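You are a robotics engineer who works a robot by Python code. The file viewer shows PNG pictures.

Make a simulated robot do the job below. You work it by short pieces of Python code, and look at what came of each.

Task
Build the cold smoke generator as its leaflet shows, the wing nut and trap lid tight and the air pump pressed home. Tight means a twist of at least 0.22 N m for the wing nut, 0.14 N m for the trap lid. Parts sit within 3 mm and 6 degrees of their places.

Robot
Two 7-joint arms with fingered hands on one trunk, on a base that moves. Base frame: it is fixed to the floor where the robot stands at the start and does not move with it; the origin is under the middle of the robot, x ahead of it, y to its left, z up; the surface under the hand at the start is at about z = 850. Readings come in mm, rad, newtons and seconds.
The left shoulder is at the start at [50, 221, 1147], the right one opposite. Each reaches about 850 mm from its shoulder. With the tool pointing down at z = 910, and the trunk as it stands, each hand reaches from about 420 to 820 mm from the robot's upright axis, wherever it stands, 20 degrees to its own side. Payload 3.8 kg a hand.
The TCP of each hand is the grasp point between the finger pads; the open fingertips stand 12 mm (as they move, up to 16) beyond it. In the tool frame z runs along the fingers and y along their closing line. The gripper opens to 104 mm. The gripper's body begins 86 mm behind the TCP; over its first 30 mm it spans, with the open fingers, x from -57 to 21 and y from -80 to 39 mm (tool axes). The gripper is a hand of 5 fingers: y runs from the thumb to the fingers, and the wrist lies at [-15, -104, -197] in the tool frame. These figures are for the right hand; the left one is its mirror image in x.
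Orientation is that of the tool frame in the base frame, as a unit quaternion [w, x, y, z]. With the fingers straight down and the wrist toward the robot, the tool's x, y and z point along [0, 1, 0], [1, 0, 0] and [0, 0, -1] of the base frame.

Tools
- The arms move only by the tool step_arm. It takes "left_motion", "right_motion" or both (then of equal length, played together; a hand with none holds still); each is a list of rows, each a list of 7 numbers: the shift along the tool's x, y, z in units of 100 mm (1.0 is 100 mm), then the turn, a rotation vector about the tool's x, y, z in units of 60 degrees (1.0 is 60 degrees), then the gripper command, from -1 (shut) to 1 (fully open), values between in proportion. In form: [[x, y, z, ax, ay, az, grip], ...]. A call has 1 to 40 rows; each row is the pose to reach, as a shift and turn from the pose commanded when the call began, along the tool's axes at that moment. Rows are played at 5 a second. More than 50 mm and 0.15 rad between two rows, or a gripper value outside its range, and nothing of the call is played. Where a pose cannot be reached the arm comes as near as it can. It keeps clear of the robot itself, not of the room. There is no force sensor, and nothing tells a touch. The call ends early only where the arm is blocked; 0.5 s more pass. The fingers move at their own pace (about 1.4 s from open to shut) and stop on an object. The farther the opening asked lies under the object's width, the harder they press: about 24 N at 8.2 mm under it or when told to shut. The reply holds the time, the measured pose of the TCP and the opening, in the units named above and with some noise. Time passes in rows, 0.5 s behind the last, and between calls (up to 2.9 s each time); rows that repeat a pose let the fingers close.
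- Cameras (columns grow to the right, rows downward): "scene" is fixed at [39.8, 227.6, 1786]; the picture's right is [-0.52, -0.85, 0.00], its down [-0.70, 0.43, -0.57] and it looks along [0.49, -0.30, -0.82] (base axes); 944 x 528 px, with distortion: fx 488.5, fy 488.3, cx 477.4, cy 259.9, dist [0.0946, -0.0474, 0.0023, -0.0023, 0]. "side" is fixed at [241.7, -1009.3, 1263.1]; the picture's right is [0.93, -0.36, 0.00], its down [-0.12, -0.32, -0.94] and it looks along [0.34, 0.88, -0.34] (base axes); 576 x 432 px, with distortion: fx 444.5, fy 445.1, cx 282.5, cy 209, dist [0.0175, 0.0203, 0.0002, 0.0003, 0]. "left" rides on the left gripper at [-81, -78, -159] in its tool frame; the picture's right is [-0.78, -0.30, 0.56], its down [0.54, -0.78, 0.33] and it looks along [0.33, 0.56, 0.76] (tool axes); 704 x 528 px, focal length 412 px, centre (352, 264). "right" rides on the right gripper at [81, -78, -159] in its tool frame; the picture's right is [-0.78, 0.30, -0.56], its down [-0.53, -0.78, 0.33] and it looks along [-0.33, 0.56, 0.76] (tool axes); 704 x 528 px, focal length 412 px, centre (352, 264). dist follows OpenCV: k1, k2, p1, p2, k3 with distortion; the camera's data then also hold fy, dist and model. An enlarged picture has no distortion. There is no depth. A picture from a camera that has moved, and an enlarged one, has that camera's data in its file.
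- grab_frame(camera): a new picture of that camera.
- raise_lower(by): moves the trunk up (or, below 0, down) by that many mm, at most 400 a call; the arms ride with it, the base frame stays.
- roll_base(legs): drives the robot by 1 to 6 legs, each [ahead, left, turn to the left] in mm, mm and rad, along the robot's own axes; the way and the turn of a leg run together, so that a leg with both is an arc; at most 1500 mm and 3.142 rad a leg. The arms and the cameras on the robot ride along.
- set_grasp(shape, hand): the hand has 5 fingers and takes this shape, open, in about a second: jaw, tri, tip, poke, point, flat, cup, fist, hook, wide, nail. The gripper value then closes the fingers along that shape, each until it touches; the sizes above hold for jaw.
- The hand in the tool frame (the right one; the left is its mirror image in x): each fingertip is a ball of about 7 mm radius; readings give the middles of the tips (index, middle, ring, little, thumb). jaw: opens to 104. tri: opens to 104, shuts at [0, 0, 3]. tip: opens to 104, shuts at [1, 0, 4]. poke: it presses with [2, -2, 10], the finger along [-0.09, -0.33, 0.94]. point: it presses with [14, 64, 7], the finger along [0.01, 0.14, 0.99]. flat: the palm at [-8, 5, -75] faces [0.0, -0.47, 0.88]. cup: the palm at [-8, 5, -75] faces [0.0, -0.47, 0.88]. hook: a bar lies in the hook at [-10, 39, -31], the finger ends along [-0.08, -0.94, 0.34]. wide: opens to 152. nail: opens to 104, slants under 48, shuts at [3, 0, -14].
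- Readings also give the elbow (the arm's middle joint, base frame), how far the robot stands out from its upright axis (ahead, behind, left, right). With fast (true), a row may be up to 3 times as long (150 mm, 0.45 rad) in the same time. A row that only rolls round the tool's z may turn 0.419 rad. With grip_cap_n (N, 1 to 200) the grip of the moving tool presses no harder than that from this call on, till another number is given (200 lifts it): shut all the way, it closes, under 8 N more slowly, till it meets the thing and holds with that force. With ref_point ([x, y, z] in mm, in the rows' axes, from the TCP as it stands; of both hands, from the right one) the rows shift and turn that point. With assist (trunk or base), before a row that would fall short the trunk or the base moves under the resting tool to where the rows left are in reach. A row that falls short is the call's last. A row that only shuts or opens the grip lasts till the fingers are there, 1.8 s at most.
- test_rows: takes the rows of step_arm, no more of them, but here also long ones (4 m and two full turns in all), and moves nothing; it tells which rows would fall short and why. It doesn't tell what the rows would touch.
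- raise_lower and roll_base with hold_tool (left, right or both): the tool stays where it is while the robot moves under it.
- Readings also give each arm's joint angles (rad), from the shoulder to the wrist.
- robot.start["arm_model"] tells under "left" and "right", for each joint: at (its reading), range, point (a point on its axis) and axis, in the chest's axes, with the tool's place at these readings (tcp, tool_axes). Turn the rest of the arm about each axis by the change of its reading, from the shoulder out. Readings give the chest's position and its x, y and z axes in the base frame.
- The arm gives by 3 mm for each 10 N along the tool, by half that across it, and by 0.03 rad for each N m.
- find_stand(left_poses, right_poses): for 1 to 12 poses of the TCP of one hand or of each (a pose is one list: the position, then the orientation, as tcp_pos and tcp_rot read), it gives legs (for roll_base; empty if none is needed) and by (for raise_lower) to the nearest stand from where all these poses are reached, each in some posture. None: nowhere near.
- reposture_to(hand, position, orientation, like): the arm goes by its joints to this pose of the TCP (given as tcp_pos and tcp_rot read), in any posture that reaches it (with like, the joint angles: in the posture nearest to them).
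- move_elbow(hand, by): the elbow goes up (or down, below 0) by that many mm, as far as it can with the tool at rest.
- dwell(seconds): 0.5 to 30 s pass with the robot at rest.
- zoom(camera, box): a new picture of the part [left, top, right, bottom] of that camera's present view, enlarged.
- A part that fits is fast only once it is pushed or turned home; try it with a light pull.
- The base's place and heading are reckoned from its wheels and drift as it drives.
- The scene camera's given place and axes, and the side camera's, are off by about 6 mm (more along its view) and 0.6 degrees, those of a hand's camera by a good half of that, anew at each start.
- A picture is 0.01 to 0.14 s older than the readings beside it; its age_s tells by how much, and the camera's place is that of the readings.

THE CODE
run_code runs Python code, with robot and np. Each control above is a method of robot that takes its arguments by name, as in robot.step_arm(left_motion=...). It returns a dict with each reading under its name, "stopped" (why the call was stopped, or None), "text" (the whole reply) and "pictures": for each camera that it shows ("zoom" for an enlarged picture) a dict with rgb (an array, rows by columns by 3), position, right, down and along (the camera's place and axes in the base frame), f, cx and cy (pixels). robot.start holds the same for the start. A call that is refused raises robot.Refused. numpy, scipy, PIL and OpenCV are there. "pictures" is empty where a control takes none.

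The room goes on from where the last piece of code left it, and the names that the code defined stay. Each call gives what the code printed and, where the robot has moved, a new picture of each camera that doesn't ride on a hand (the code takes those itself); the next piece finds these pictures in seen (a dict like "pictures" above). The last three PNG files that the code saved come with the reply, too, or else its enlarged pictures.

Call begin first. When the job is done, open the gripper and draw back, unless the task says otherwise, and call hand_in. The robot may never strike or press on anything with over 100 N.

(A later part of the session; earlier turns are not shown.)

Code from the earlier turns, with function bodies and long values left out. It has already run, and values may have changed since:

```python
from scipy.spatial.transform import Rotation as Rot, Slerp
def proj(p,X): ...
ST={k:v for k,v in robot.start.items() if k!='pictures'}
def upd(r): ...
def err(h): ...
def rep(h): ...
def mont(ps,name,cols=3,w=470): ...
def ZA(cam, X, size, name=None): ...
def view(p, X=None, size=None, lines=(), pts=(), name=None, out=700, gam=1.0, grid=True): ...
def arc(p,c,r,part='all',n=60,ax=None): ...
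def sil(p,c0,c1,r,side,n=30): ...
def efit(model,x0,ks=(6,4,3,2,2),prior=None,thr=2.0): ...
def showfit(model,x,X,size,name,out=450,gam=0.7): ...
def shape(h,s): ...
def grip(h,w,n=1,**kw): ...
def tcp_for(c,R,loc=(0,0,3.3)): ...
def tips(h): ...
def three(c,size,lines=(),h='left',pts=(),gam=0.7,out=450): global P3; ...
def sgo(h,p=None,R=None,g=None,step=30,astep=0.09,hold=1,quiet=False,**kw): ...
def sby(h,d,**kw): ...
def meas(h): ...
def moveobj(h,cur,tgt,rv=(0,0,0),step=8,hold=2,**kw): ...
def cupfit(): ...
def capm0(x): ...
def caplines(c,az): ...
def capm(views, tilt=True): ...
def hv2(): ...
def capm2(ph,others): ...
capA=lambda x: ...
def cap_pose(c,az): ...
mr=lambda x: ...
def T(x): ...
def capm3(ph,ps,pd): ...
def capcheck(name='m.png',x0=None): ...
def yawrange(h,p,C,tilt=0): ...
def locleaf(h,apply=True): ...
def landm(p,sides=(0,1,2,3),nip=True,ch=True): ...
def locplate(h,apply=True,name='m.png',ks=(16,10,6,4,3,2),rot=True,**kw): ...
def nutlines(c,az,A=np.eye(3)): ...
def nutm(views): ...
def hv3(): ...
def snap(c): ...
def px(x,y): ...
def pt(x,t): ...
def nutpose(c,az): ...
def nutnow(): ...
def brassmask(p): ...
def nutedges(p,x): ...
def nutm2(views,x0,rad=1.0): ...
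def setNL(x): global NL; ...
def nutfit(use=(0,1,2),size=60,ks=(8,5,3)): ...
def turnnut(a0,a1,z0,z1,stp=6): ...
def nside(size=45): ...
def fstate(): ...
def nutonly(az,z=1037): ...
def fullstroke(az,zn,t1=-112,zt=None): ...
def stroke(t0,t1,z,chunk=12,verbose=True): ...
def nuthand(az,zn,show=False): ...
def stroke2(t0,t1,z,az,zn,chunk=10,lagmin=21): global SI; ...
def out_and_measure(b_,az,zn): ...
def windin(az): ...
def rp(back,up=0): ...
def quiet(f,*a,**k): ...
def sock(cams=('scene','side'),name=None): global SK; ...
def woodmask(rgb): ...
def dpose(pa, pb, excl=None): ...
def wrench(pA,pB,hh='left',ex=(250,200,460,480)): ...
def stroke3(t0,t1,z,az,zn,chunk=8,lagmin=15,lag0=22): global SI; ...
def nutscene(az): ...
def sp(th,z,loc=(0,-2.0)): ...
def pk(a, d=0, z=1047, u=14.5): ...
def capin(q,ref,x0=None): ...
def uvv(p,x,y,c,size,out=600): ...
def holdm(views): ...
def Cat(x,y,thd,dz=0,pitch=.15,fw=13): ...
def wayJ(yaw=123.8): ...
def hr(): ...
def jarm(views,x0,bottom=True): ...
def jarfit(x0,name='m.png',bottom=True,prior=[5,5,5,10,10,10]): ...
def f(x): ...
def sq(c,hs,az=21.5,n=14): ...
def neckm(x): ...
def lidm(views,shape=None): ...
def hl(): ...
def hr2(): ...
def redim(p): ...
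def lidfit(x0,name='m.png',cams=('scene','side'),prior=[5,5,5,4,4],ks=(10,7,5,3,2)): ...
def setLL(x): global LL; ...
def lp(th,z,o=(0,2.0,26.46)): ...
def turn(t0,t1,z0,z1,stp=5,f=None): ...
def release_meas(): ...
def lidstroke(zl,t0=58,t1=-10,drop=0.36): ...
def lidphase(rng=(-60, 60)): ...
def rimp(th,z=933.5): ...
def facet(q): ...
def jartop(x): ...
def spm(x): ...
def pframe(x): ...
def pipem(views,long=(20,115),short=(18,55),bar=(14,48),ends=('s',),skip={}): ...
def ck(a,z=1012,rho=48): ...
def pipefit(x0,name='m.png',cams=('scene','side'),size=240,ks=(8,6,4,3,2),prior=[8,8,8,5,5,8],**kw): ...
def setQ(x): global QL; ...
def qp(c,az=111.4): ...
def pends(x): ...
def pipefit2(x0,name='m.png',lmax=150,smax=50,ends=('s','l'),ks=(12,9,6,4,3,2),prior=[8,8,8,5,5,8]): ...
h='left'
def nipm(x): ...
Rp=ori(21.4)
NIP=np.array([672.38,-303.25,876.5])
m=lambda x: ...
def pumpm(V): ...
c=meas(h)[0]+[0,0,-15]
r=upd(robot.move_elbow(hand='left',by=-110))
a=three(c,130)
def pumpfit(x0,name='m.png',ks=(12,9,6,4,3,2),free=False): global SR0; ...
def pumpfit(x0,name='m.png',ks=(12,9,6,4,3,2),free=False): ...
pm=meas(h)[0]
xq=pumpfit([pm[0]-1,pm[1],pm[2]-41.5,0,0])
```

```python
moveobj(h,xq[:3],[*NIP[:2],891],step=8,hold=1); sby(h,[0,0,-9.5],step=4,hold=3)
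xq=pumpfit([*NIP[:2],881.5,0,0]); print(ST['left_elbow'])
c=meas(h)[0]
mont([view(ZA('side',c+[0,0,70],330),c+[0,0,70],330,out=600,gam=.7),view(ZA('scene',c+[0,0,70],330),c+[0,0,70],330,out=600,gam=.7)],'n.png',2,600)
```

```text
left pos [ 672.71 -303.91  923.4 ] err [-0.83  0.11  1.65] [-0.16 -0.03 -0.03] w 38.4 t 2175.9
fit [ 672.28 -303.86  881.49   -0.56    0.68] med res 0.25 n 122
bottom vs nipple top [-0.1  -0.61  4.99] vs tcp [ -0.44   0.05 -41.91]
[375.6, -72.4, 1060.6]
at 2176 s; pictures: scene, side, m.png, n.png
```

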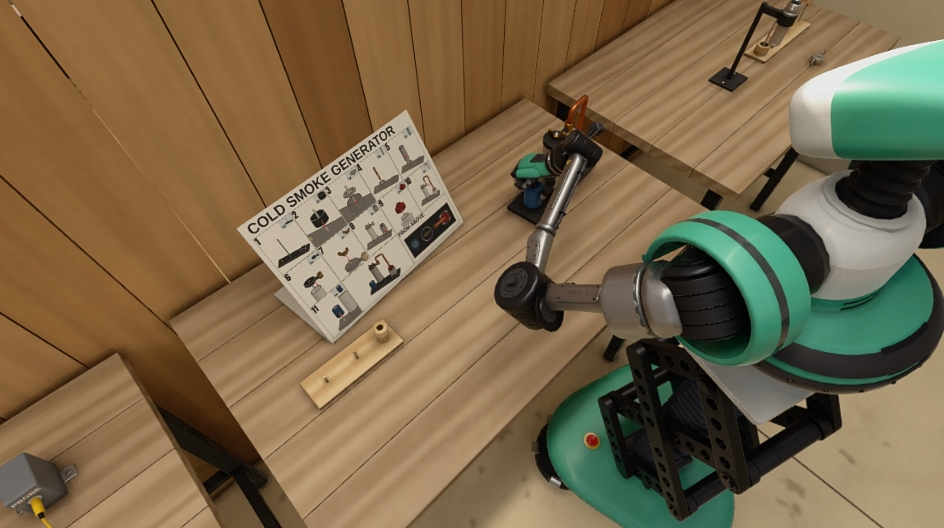

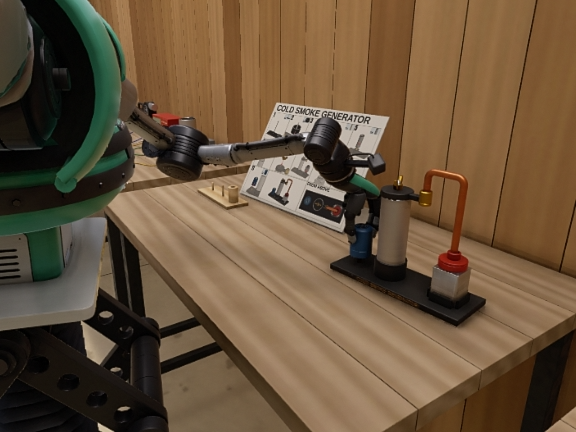

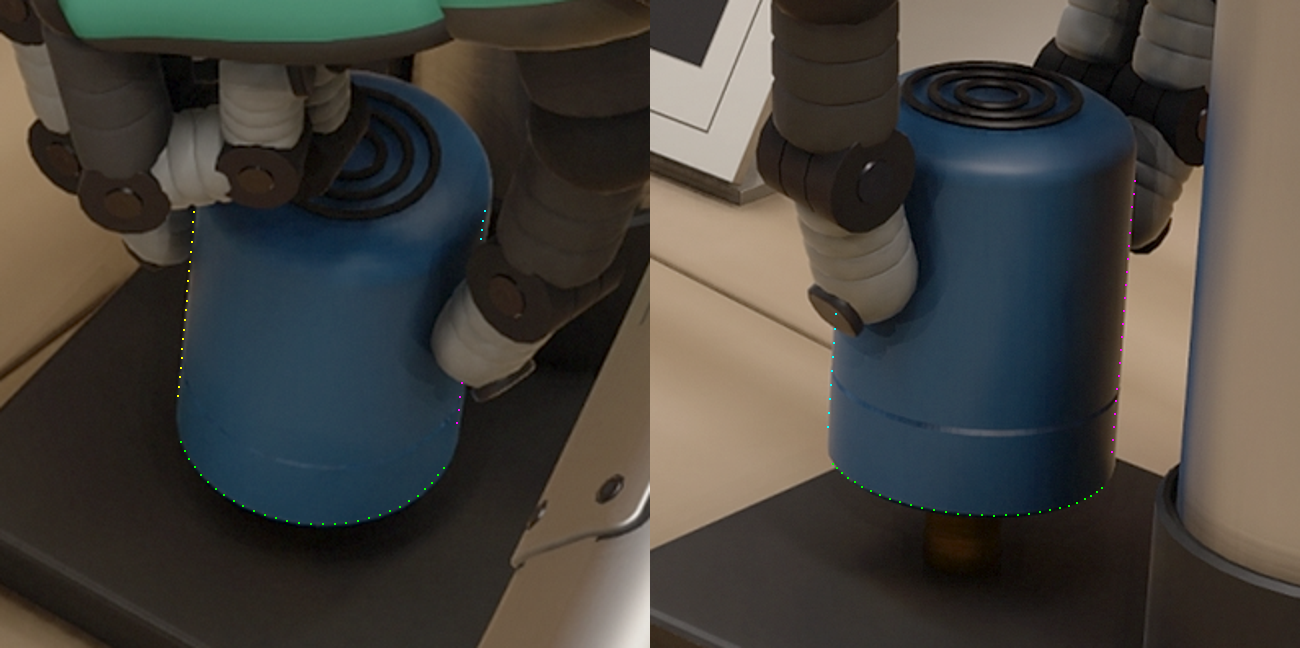

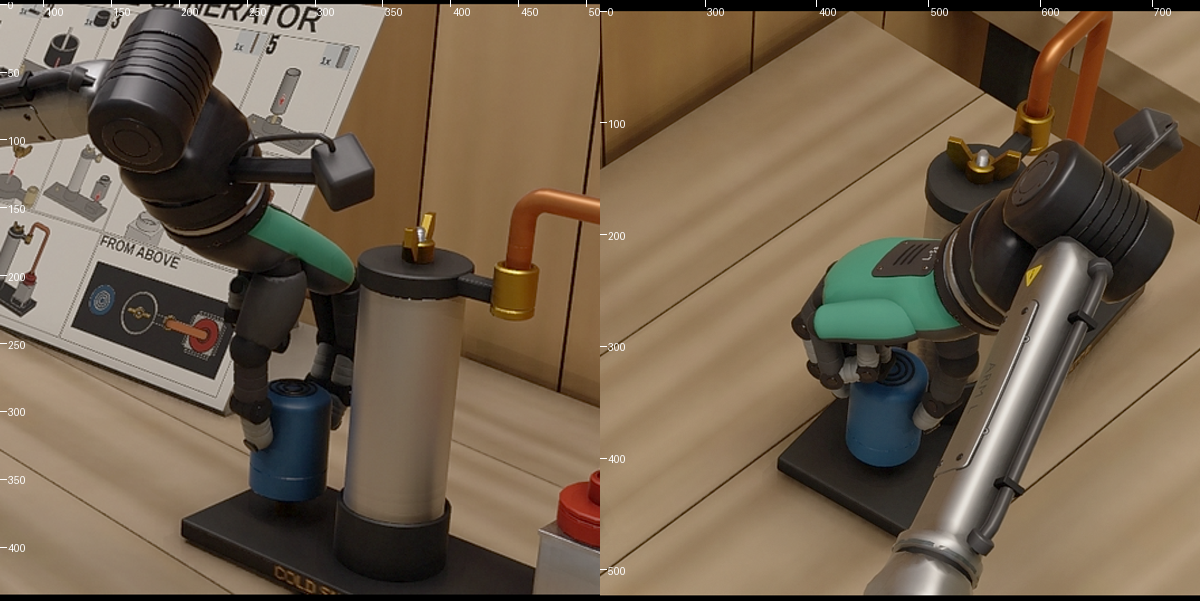

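```python
sby(h,[0.1,0.5,-2],step=3,hold=1)
for i in range(8):
    sby(h,[0,0,-2],step=3,hold=1)
    if err(h)[0][2]>3.3: break
xq[2]=meas(h)[0][2]-41.5
xq=pumpfit(xq)
```

```text
left pos [ 673.21 -302.81  921.4 ] err [-0.43  0.71  1.65] [-0.16 -0.03 -0.03] w 38.4 t 2176.7
left pos [ 671.21 -302.12  917.9 ] err [-2.43  1.4   0.15] [-0.16 -0.03 -0.03] w 38.4 t 2177.3
left pos [ 672.91 -301.51  916.  ] err [-0.73  2.01  0.25] [-0.16 -0.03 -0.03] w 38.4 t 2178.1
left pos [ 673.11 -302.61  914.9 ] err [-0.53  0.91  1.15] [-0.16 -0.03 -0.03] w 38.5 t 2178.8
left pos [ 670.6  -300.32  913.3 ] err [-3.04  3.2   1.55] [-0.16 -0.03 -0.03] w 38.5 t 2179.5
left pos [ 671.91 -302.02  911.8 ] err [-1.73  1.51  2.05] [-0.16 -0.03 -0.03] w 38.5 t 2180.2
left pos [ 673.81 -302.61  908.  ] err [0.17 0.91 0.25] [-0.16 -0.03 -0.03] w 38.5 t 2181.0
left pos [ 671.61 -302.52  906.  ] err [-2.03  1.    0.25] [-0.16 -0.03 -0.03] w 38.5 t 2181.8
left pos [ 671.81 -301.52  905.7 ] err [-1.83  2.01  1.95] [-0.16 -0.03 -0.03] w 38.5 t 2182.5
fit [ 672.18 -302.77  864.39    0.16    1.07] med res 0.21 n 117
bottom vs nipple top [ -0.2    0.48 -12.11] vs tcp [  0.38  -1.25 -41.31]
at 2183 s; pictures: scene, side, m.png
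```

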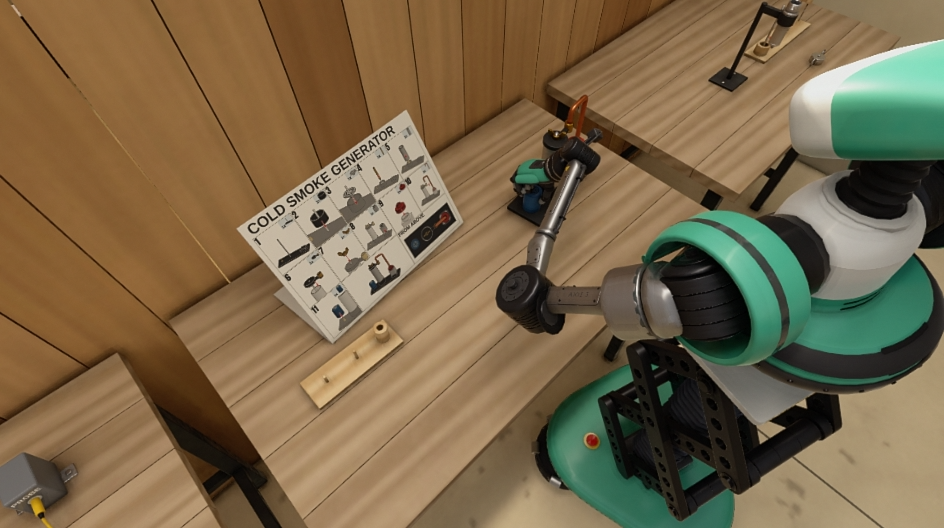

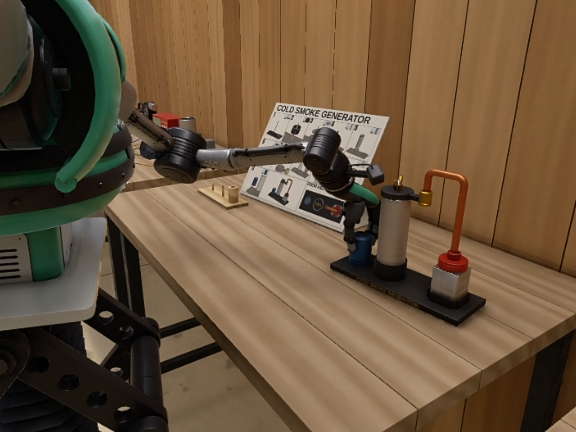

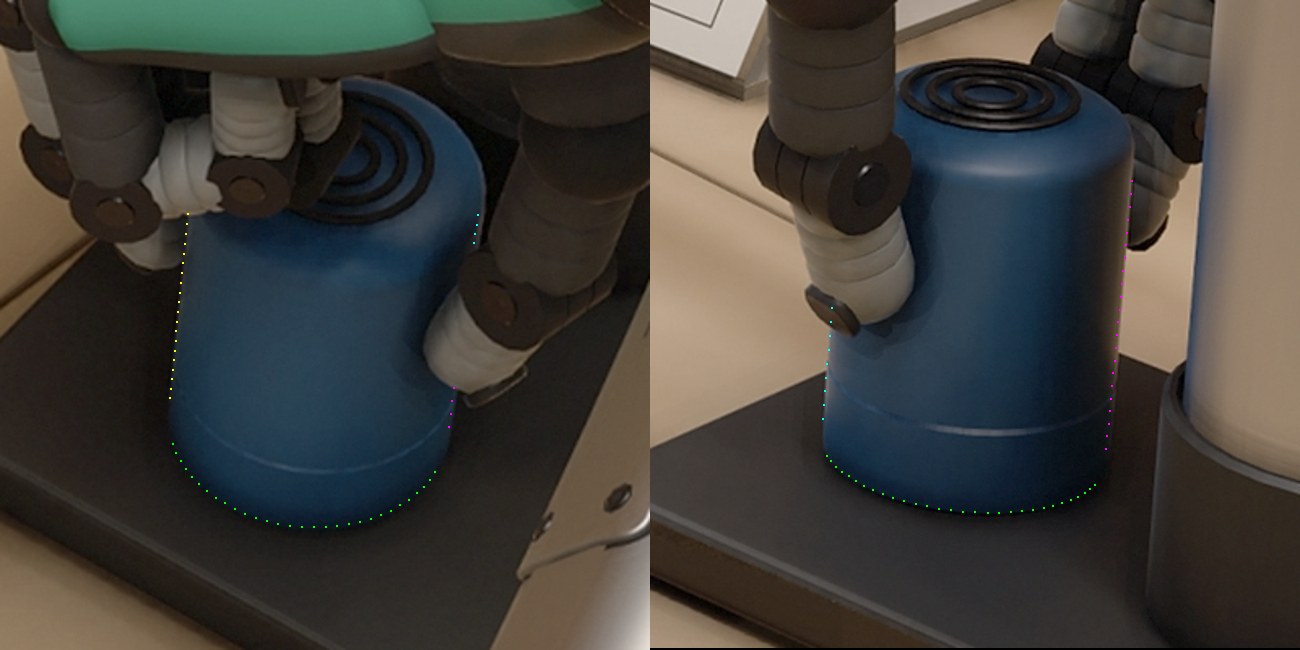

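```python
for i in range(4):
    sby(h,[0,0,-2],step=3,hold=2)
xq=pumpfit(xq)
```

```text
left pos [ 671.71 -301.02  905.2 ] err [-1.94  2.5   3.45] [-0.22 -0.13 -0.03] w 38.6 t 2183.6
left pos [ 672.21 -303.52  905.7 ] err [-1.43  0.01  5.95] [-0.22 -0.13  0.13] w 38.9 t 2184.5
left pos [ 672.51 -303.72  905.3 ] err [-1.13 -0.19  7.55] [-0.35 -0.31  0.13] w 38.1 t 2185.4
left pos [ 673.71 -303.31  903.  ] err [0.07 0.21 7.25] [-0.35 -0.31 -0.03] w 38.4 t 2186.7
fit [ 672.11 -303.06  864.45    0.32    1.02] med res 0.21 n 120
bottom vs nipple top [ -0.27   0.19 -12.05] vs tcp [ -1.61   0.26 -38.55]
at 2187 s; pictures: scene, side, m.png
```

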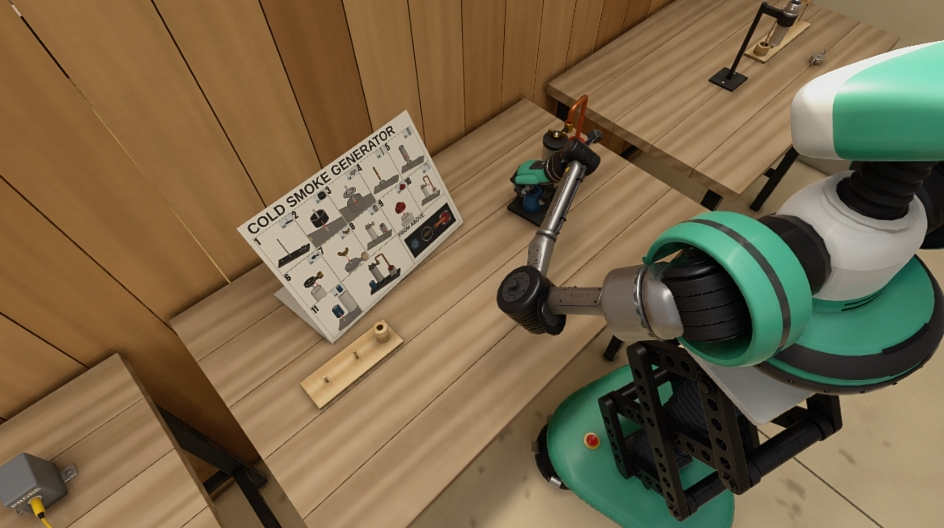

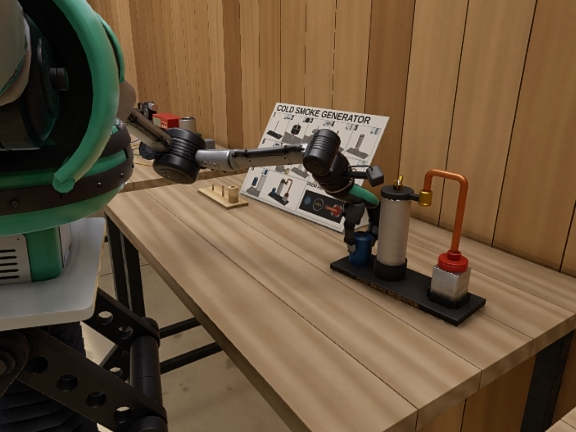

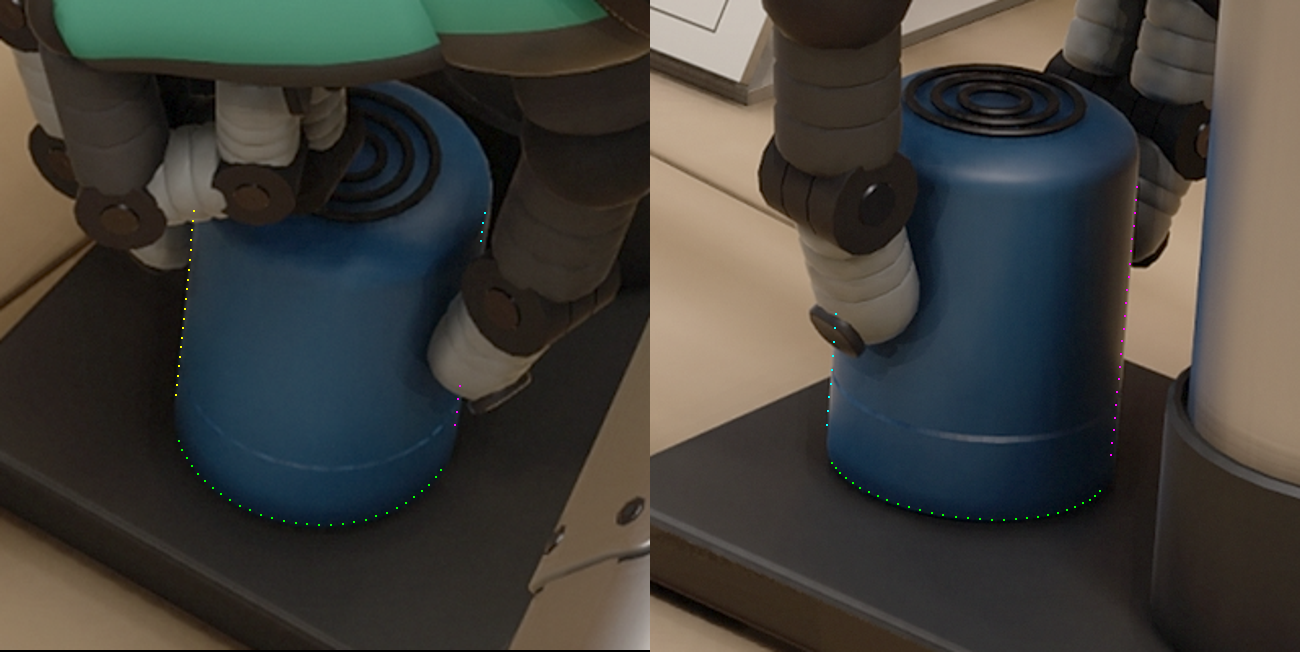

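```python
sby(h,[0,0,6],step=3,hold=2); xq=pumpfit(xq,None)
sby(h,[0,0,2.2],step=3,hold=2); xq=pumpfit(xq)
```

```text
left pos [ 673.91 -303.51  904.2 ] err [0.27 0.01 2.45] [-0.13 -0.19  0.13] w 37.9 t 2188.1
fit [ 672.1  -303.14  864.44    0.17    1.04] med res 0.21 n 121
bottom vs nipple top [ -0.28   0.11 -12.06] vs tcp [ -1.81   0.37 -39.76]
left pos [ 673.51 -303.41  904.7 ] err [-0.13  0.11  0.75] [-0.13 -0.19  0.13] w 37.5 t 2189.0
fit [ 672.11 -303.09  864.43    0.2     1.03] med res 0.22 n 117
bottom vs nipple top [ -0.27   0.16 -12.07] vs tcp [ -1.4    0.32 -40.27]
at 2189 s; pictures: scene, side, m.png
```

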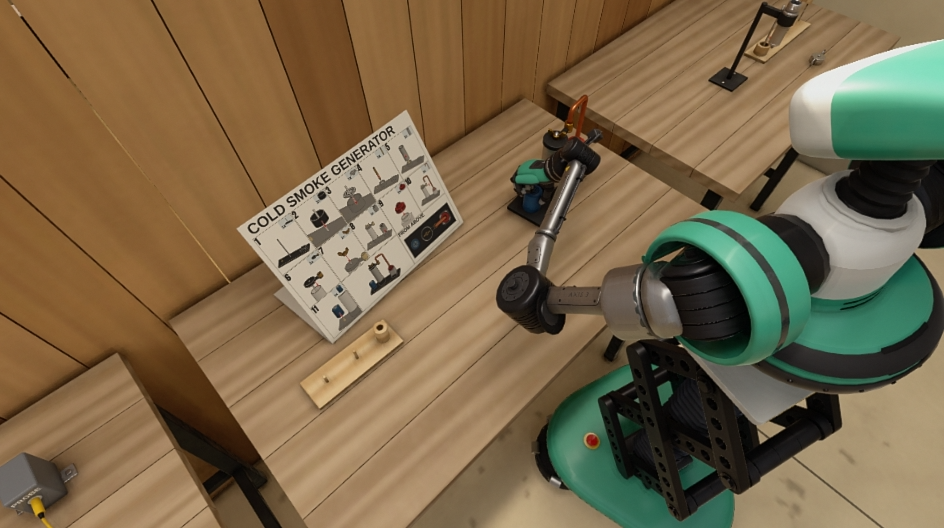

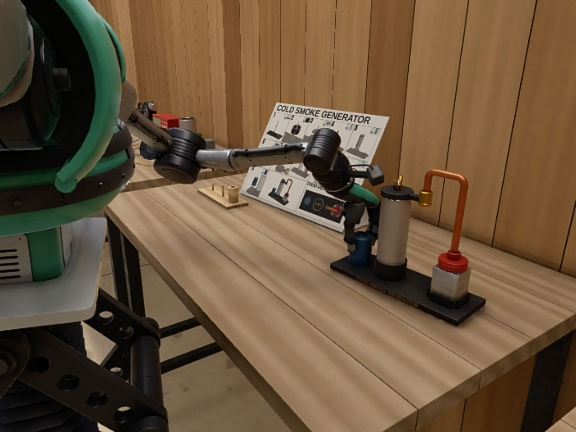

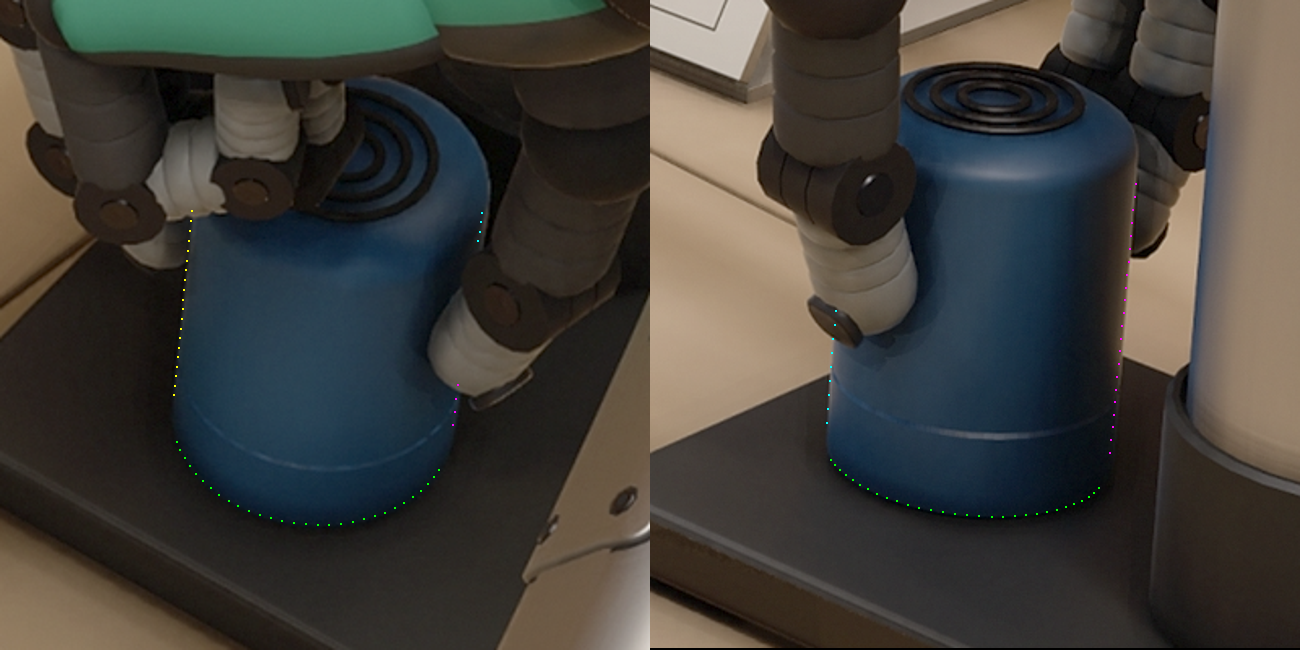

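```python
sby(h,[0,0,1.5],step=3,hold=2); xq=pumpfit(xq,None)
sby(h,[0,0,1.5],step=3,hold=2); xq=pumpfit(xq)
```

```text
left pos [ 673.81 -303.01  905.2 ] err [ 0.17  0.51 -0.25] [-0.13 -0.19  0.13] w 36.8 t 2190.3
fit [ 672.08 -303.17  864.42    0.06    1.12] med res 0.23 n 122
bottom vs nipple top [ -0.3    0.08 -12.08] vs tcp [ -1.73  -0.16 -40.78]
left pos [ 672.81 -302.61  907.5 ] err [-0.83  0.91  0.55] [-0.13 -0.19  0.13] w 35.8 t 2191.7
fit [ 672.09 -303.09  864.44    0.26    1.06] med res 0.19 n 121
bottom vs nipple top [ -0.29   0.16 -12.06] vs tcp [ -0.72  -0.48 -43.06]
at 2192 s; pictures: scene, side, m.png
```

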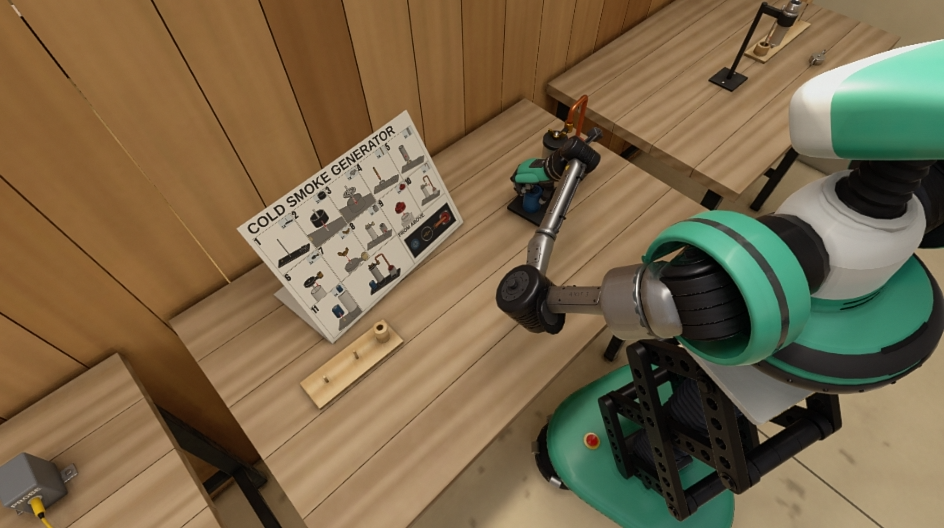

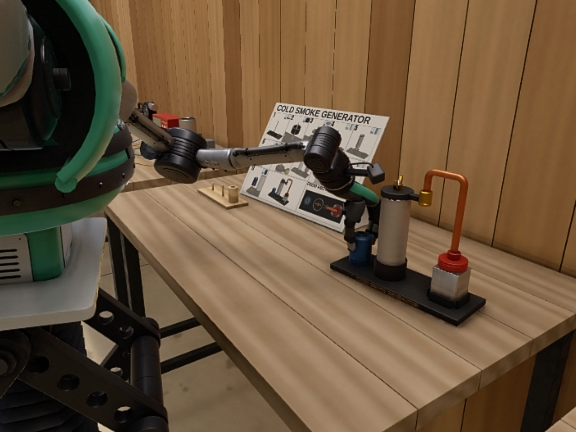

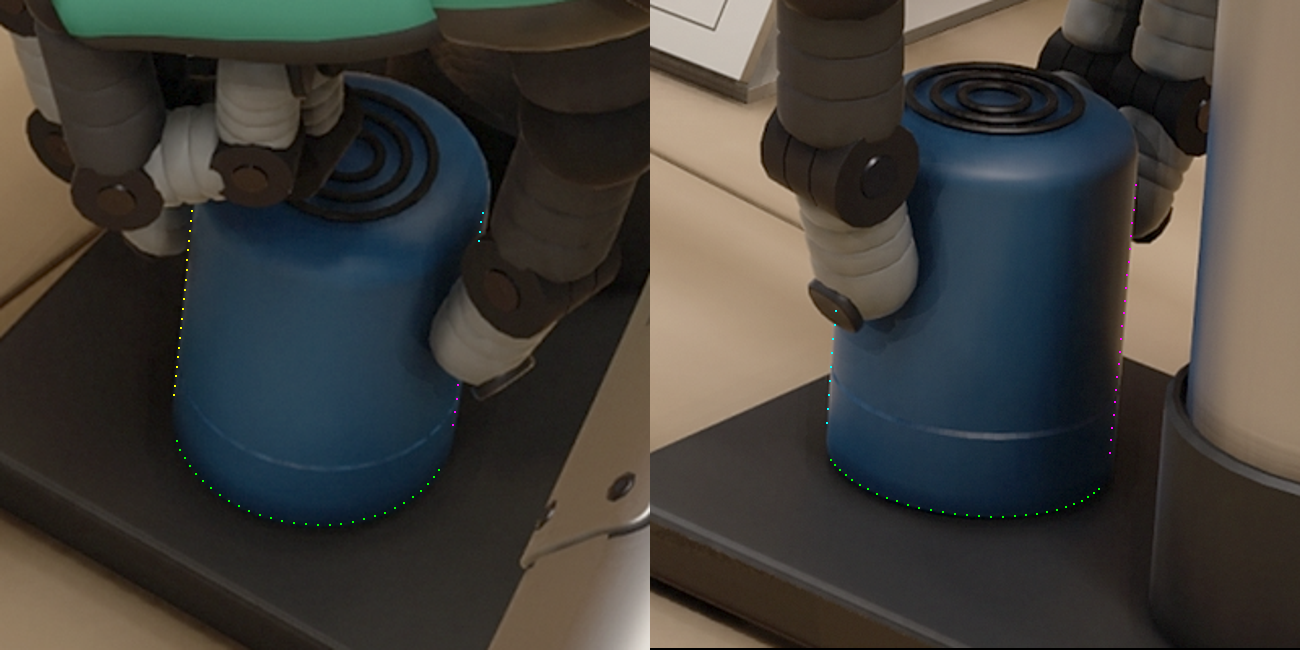

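```python
grip(h,48,n=2); grip(h,62,n=2)
sby(h,[0,0,50],step=12,hold=0)
sgo(h,[*(NIP[:2]+45*Rp[:2,0]),975],Rp,step=15,hold=0)
xq=pumpfit(xq,'n.png',free=True)
shape(h,'poke'); print(ST['left_fingertips']); rep(h)
c=meas(h)[0]; a=three(c+[0,0,0],200); mont(a,'m.png',3,450)
```

```text
left w 47.9 [[-8.6, 30.9, 4.1], [7.6, 31.7, 4.4], [25.2, -7.0, -55.6], [37.0, -8.4, -61.7], [0.2, -31.8, 2.9]]
left w 63.6 [[-8.6, 38.6, 4.0], [7.8, 37.6, 4.1], [24.7, -6.8, -55.2], [37.0, -8.4, -61.7], [-0.3, -39.1, 3.1]]
left pos [ 672.01 -302.52  960.4 ] err [-1.63  1.01  3.45] [-0.13 -0.19  0.13] w 63.6 t 2196.2
left pos [ 654.58 -260.57  977.2 ] err [-1.38  0.78  2.2 ] [-0.13 -0.19  0.13] w 63.6 t 2197.7
fit [ 672.32 -303.08  864.48    0.09    0.43] med res 0.25 n 128
bottom vs nipple top [ -0.06   0.17 -12.02] vs tcp [  17.74  -42.51 -112.72]
[[-2.2, 4.3, 4.4], [8.7, -3.7, -42.3], [24.9, -7.2, -53.3], [38.0, -9.4, -57.4], [-12.1, 0.1, -36.9]]
left pos [ 654.58 -260.57  977.3 ] err [-1.38  0.78  2.3 ] [-0.13 -0.19  0.13] w 0.0 t 2199.3
at 2199 s; pictures: scene, side, n.png, m.png
```

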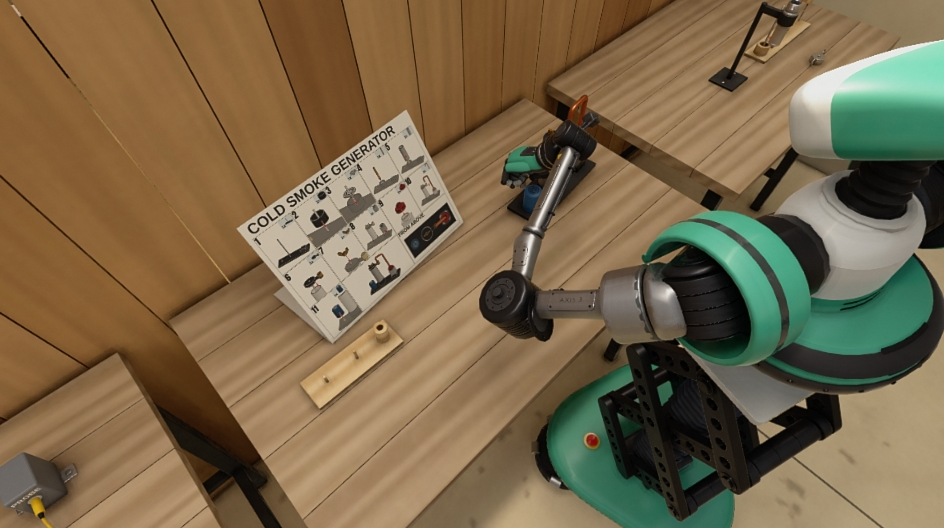

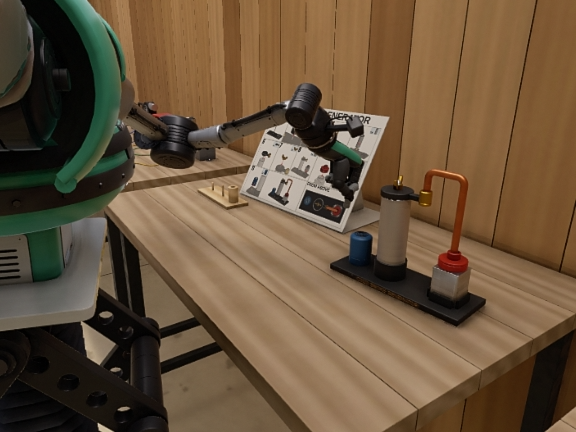

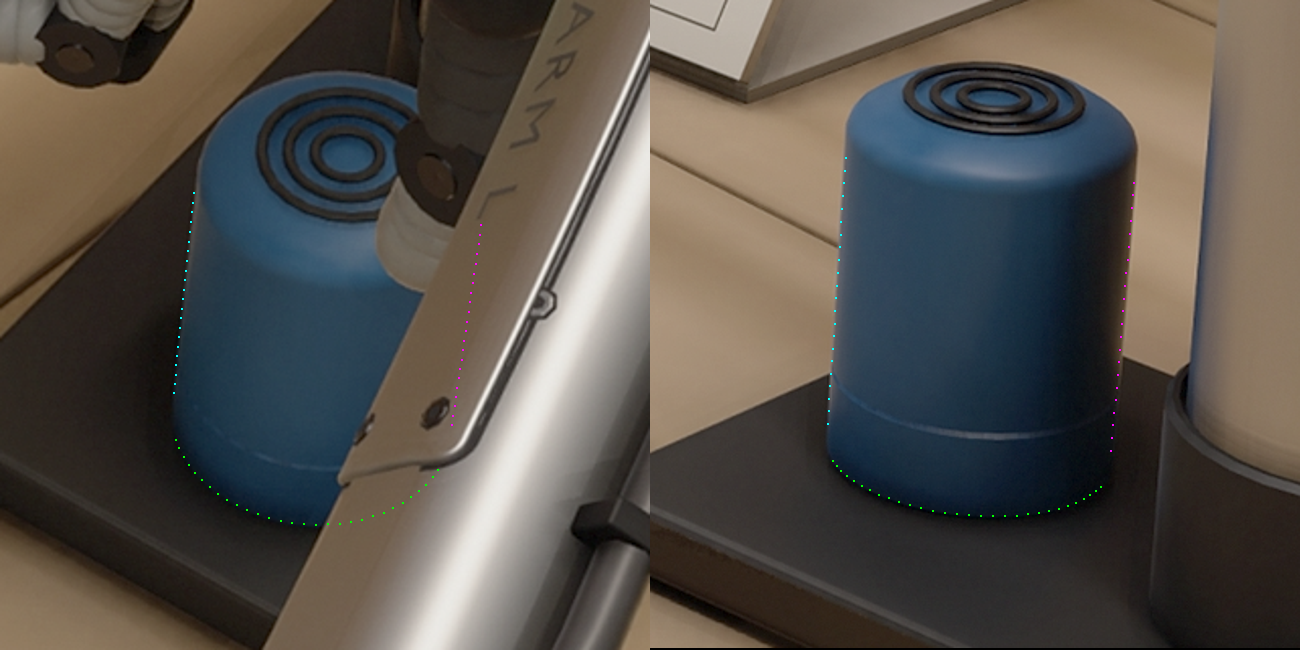

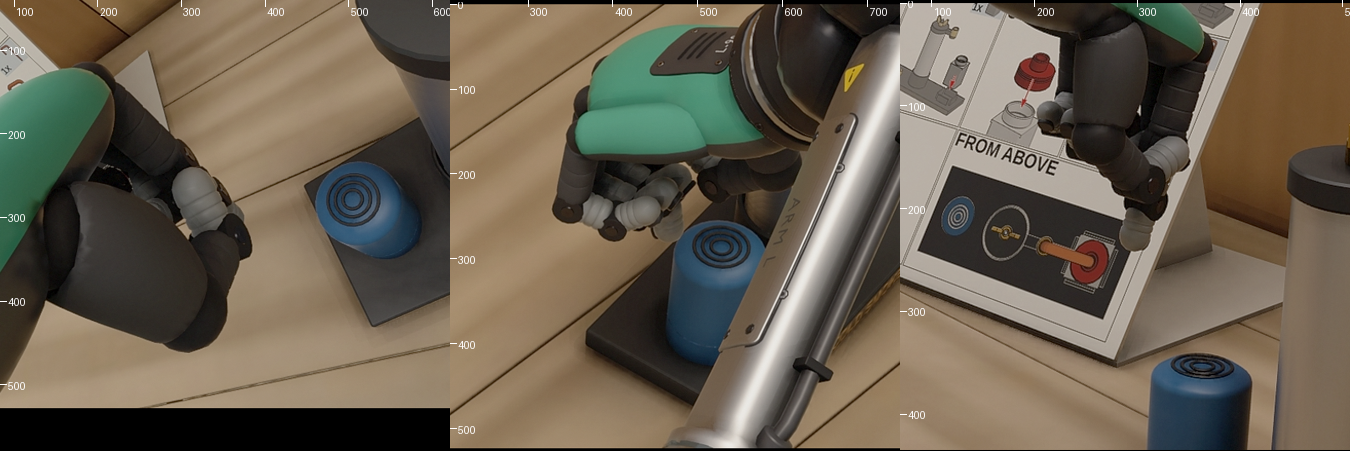

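```python
pt=tcp_for([672.4,-303.2,945],Rp,loc=(-2.2,1.5,4))+[1.2,-0.8,0]
sgo(h,[pt[0],pt[1],965],Rp,step=12,hold=0)
sgo(h,[pt[0],pt[1],940],Rp,step=8,hold=2); print(tips(h)[0],ST['left_fingertips'][0])
a=three(np.array([*NIP[:2],925]),90); mont(a,'m.png',3,450)
```

```text
left pos [ 670.31 -301.02  967.6 ] err [-1.1   1.48  2.6 ] [-0.06 -0.09  0.13] w 0.0 t 2200.8
left pos [ 669.01 -301.63  941.8 ] err [-2.39  0.87  1.8 ] [-0.13 -0.19  0.13] w 0.0 t 2202.3
[ 670.61 -302.94  939.61] [-1.8, 1.0, 2.2]
at 2202 s; pictures: scene, side, m.png
```

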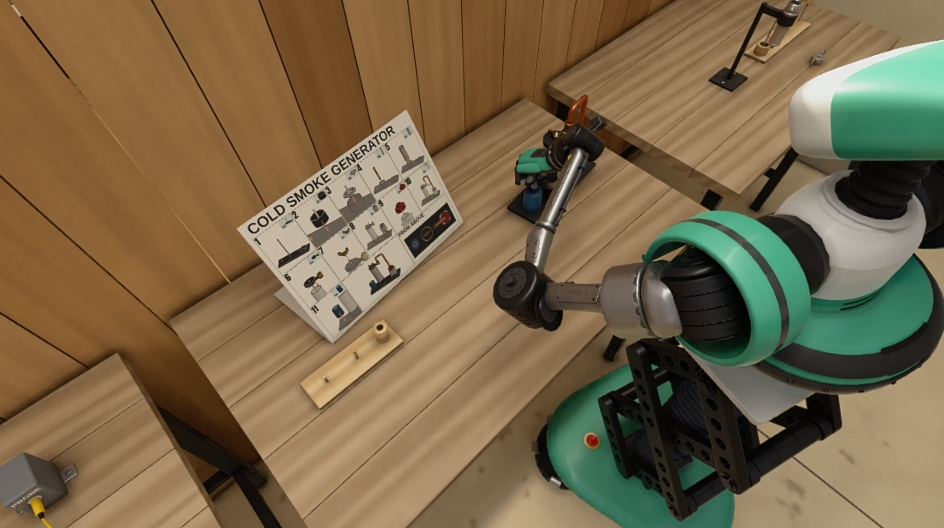

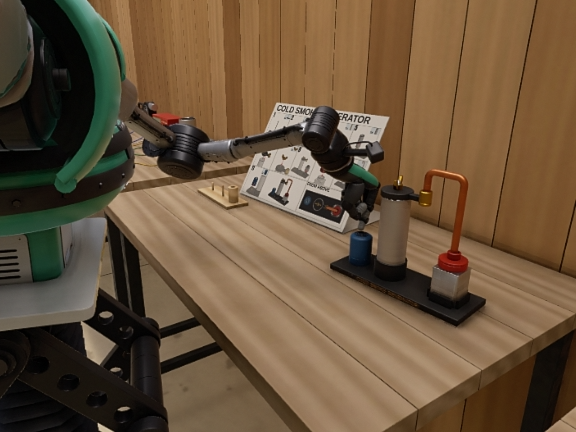

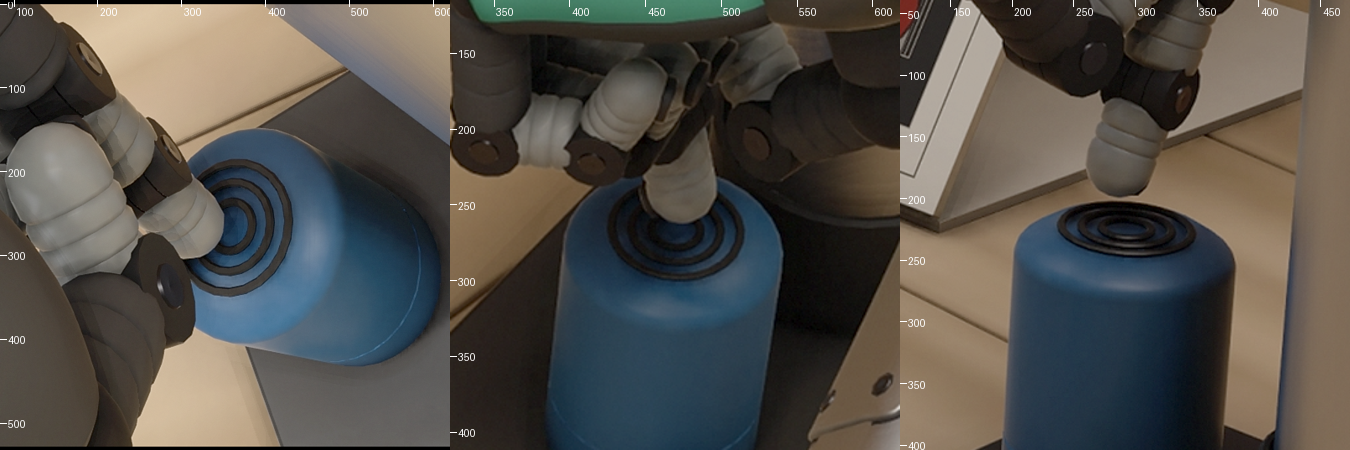

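```python
sby(h,[0.6,0,-6],step=3,hold=1)
for i in range(9):
    sby(h,[0,0,-2],step=3,hold=1); print('  tip',tips(h)[0],ST['left_fingertips'][0])
    if err(h)[0][2]>12: break
xq=pumpfit(xq,'n.png',free=True)
a=three(np.array([*NIP[:2],925]),90); mont(a,'m.png',3,450)
```

```text
left pos [ 670.81 -301.52  936.2 ] err [-1.19  0.98  2.2 ] [-0.13 -0.19  0.13] w 0.0 t 2203.4
left pos [ 671.11 -301.92  932.9 ] err [-0.89  0.58  0.9 ] [-0.13 -0.19  0.13] w 0.0 t 2204.5
  tip [ 670.92 -305.23  930.21] [-3.0, -1.4, 2.7]
left pos [ 671.21 -302.22  933.4 ] err [-0.79  0.28  3.4 ] [-0.29 -0.22  0.13] w 0.0 t 2205.6
  tip [ 672.43 -304.76  930.72] [-2.8, 0.2, 2.7]
left pos [ 671.01 -302.22  932.9 ] err [-0.99  0.28  4.9 ] [-0.42 -0.41  0.13] w 0.0 t 2206.5
  tip [ 671.3  -304.29  929.52] [-2.0, -0.5, 3.4]
left pos [ 671.01 -302.42  933.3 ] err [-0.99  0.08  7.3 ] [-0.29 -0.63  0.13] w 0.0 t 2207.2
  tip [ 672.01 -305.17  930.42] [-2.9, -0.1, 2.9]
left pos [ 671.21 -302.22  933.  ] err [-0.79  0.28  9.  ] [-0.36 -0.73  0.13] w 0.0 t 2207.9
  tip [ 671.03 -304.15  930.31] [-1.7, -0.9, 2.7]
left pos [ 671.11 -302.22  933.2 ] err [-0.89  0.28 11.2 ] [-0.55 -1.01  0.07] w 0.0 t 2208.9
  tip [ 671.4  -303.97  930.92] [-1.7, -0.4, 2.3]
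left pos [ 671.31 -302.12  933.2 ] err [-0.69  0.38 13.2 ] [-0.55 -1.01  0.29] w 0.0 t 2209.8
  tip [ 671.44 -305.03  929.83] [-2.7, -1.0, 3.4]
fit [ 672.1  -303.31  864.49   -0.15    0.76] med res 0.27 n 152
bottom vs nipple top [ -0.28  -0.06 -12.01] vs tcp [  0.79  -1.19 -68.71]
at 2210 s; pictures: scene, side, n.png, m.png
```

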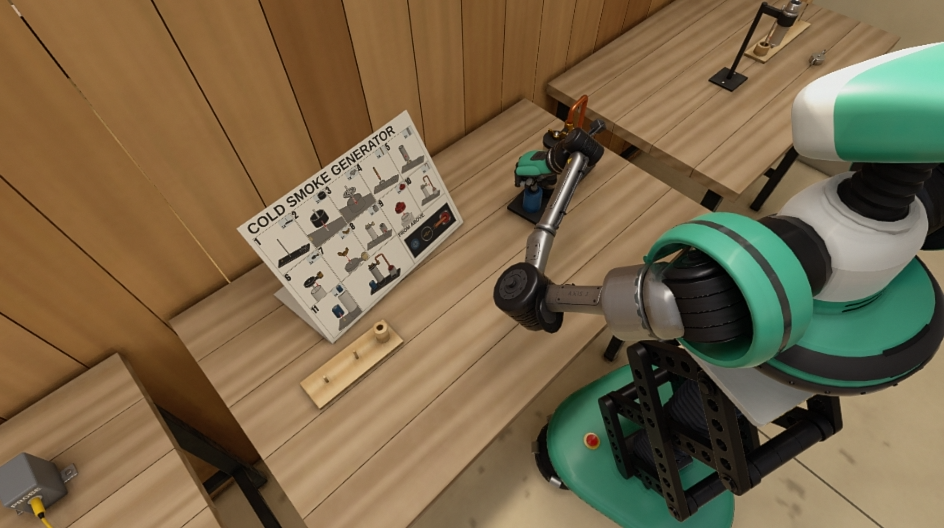

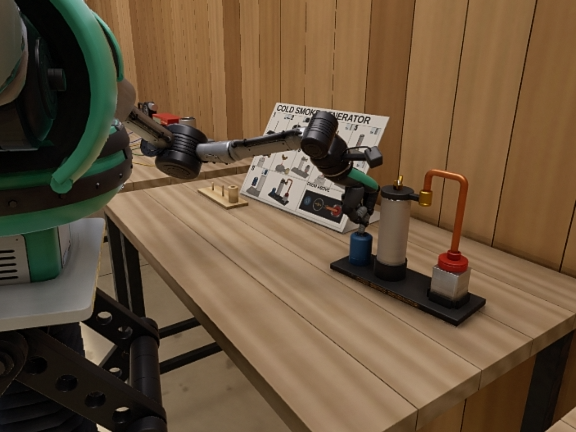

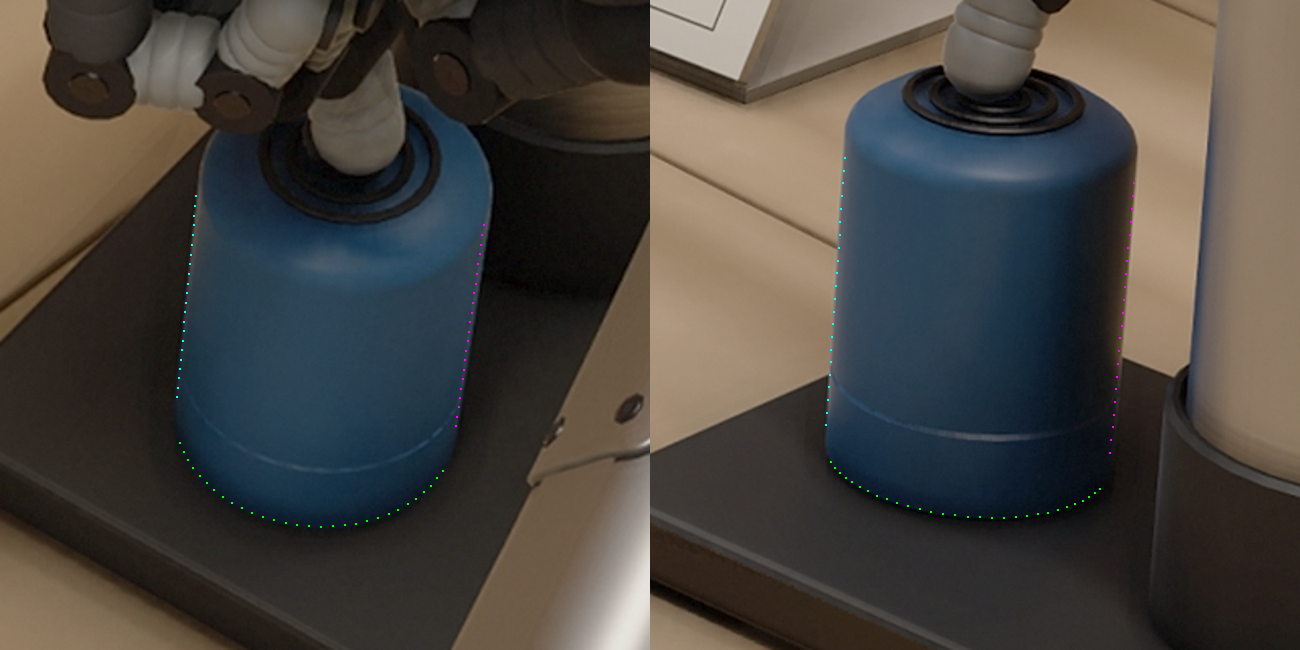

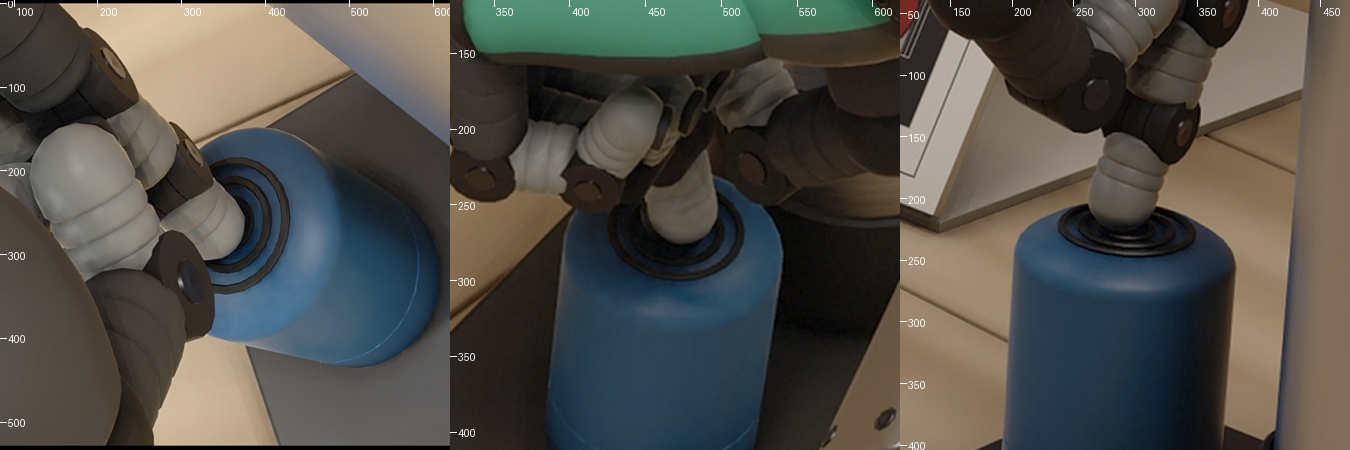

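```python
sby(h,[0,0,18],step=5,hold=0)
sgo(h,[*(NIP[:2]+45*Rp[:2,0]),975],Rp,step=15,hold=0)
shape(h,'tri'); grip(h,64,n=2)
sgo(h,[673.5,-304.0,955],Rp,step=15,hold=0)
sgo(h,[673.5,-304.0,900],Rp,step=12,hold=2)
grip(h,48,n=2); grip(h,33,n=4); rep(h)
xq=pumpfit(xq,None)
for i in range(3):
    sby(h,[0,0,1.5],step=3,hold=2); xq=pumpfit(xq,'m.png'); print(ST['left_fingertips'])
    if err(h)[0][2]<-1.2 or xq[2]>865.2: break
```

```text
left pos [ 671.1  -300.82  938.  ] err [-0.9   1.68 -0.  ] [-0.22 -0.13  0.13] w 0.0 t 2211.4
left pos [ 654.98 -260.17  976.5 ] err [-0.98  1.18  1.5 ] [-0.22 -0.13  0.13] w 0.0 t 2213.2
left w 62.5 [[-9.2, 37.8, 3.6], [9.2, 38.9, 3.2], [25.4, -8.0, -54.9], [36.6, -8.2, -61.8], [0.3, -39.8, 2.8]]
left pos [ 672.11 -303.62  956.9 ] err [-1.39  0.38  1.9 ] [-0.16 -0.03  0.13] w 62.7 t 2217.3
left pos [ 672.11 -303.92  901.2 ] err [-1.39  0.08  1.2 ] [-0.22 -0.13  0.13] w 62.7 t 2219.4
left w 48.4 [[-8.8, 30.3, 4.3], [9.0, 31.0, 3.7], [25.1, -7.0, -54.4], [35.9, -7.7, -61.0], [0.5, -32.0, 3.1]]
left w 35.1 [[-9.3, 24.6, 4.3], [8.9, 25.0, 4.0], [25.2, -5.7, -63.9], [37.3, -6.2, -69.8], [0.1, -27.2, 3.3]]
left pos [ 672.11 -303.72  901.6 ] err [-1.39  0.28  1.6 ] [-0.22 -0.13  0.22] w 35.1 t 2222.7
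fit [ 672.1  -303.07  864.46    0.34    1.05] med res 0.21 n 117
bottom vs nipple top [ -0.28   0.18 -12.04] vs tcp [ -0.01   0.65 -37.14]
left pos [ 673.02 -304.41  903.  ] err [-0.48 -0.41  1.5 ] [-0.22 -0.13  0.13] w 35.3 t 2223.6
fit [ 672.1  -303.04  864.45    0.41    1.06] med res 0.21 n 117
bottom vs nipple top [ -0.28   0.21 -12.05] vs tcp [ -0.92   1.38 -38.55]
[[-9.3, 24.6, 4.3], [8.9, 25.0, 4.0], [24.8, -4.4, -66.0], [36.9, -5.3, -70.0], [0.1, -27.2, 3.3]]
left pos [ 672.72 -304.11  903.4 ] err [-0.78 -0.11  0.4 ] [-0.22 -0.13  0.13] w 35.3 t 2224.5
fit [ 672.07 -303.1   864.44    0.22    1.11] med res 0.22 n 116
bottom vs nipple top [ -0.31   0.15 -12.06] vs tcp [ -0.64   1.01 -38.96]
[[-9.3, 24.6, 4.3], [8.9, 25.0, 4.0], [24.8, -4.4, -66.0], [36.9, -5.3, -70.0], [0.1, -27.2, 3.3]]
left pos [ 672.11 -303.02  902.4 ] err [-1.39  0.98 -2.1 ] [-0.25  0.03  0.13] w 35.4 t 2225.4
fit [ 672.08 -303.16  864.41    0.13    1.16] med res 0.19 n 116
bottom vs nipple top [ -0.3    0.09 -12.09] vs tcp [ -0.03  -0.14 -37.99]
[[-9.3, 24.6, 4.3], [8.9, 25.0, 4.0], [24.8, -4.4, -66.0], [36.9, -5.3, -70.0], [0.1, -27.2, 3.3]]
at 2225 s; pictures: scene, side, m.png
```

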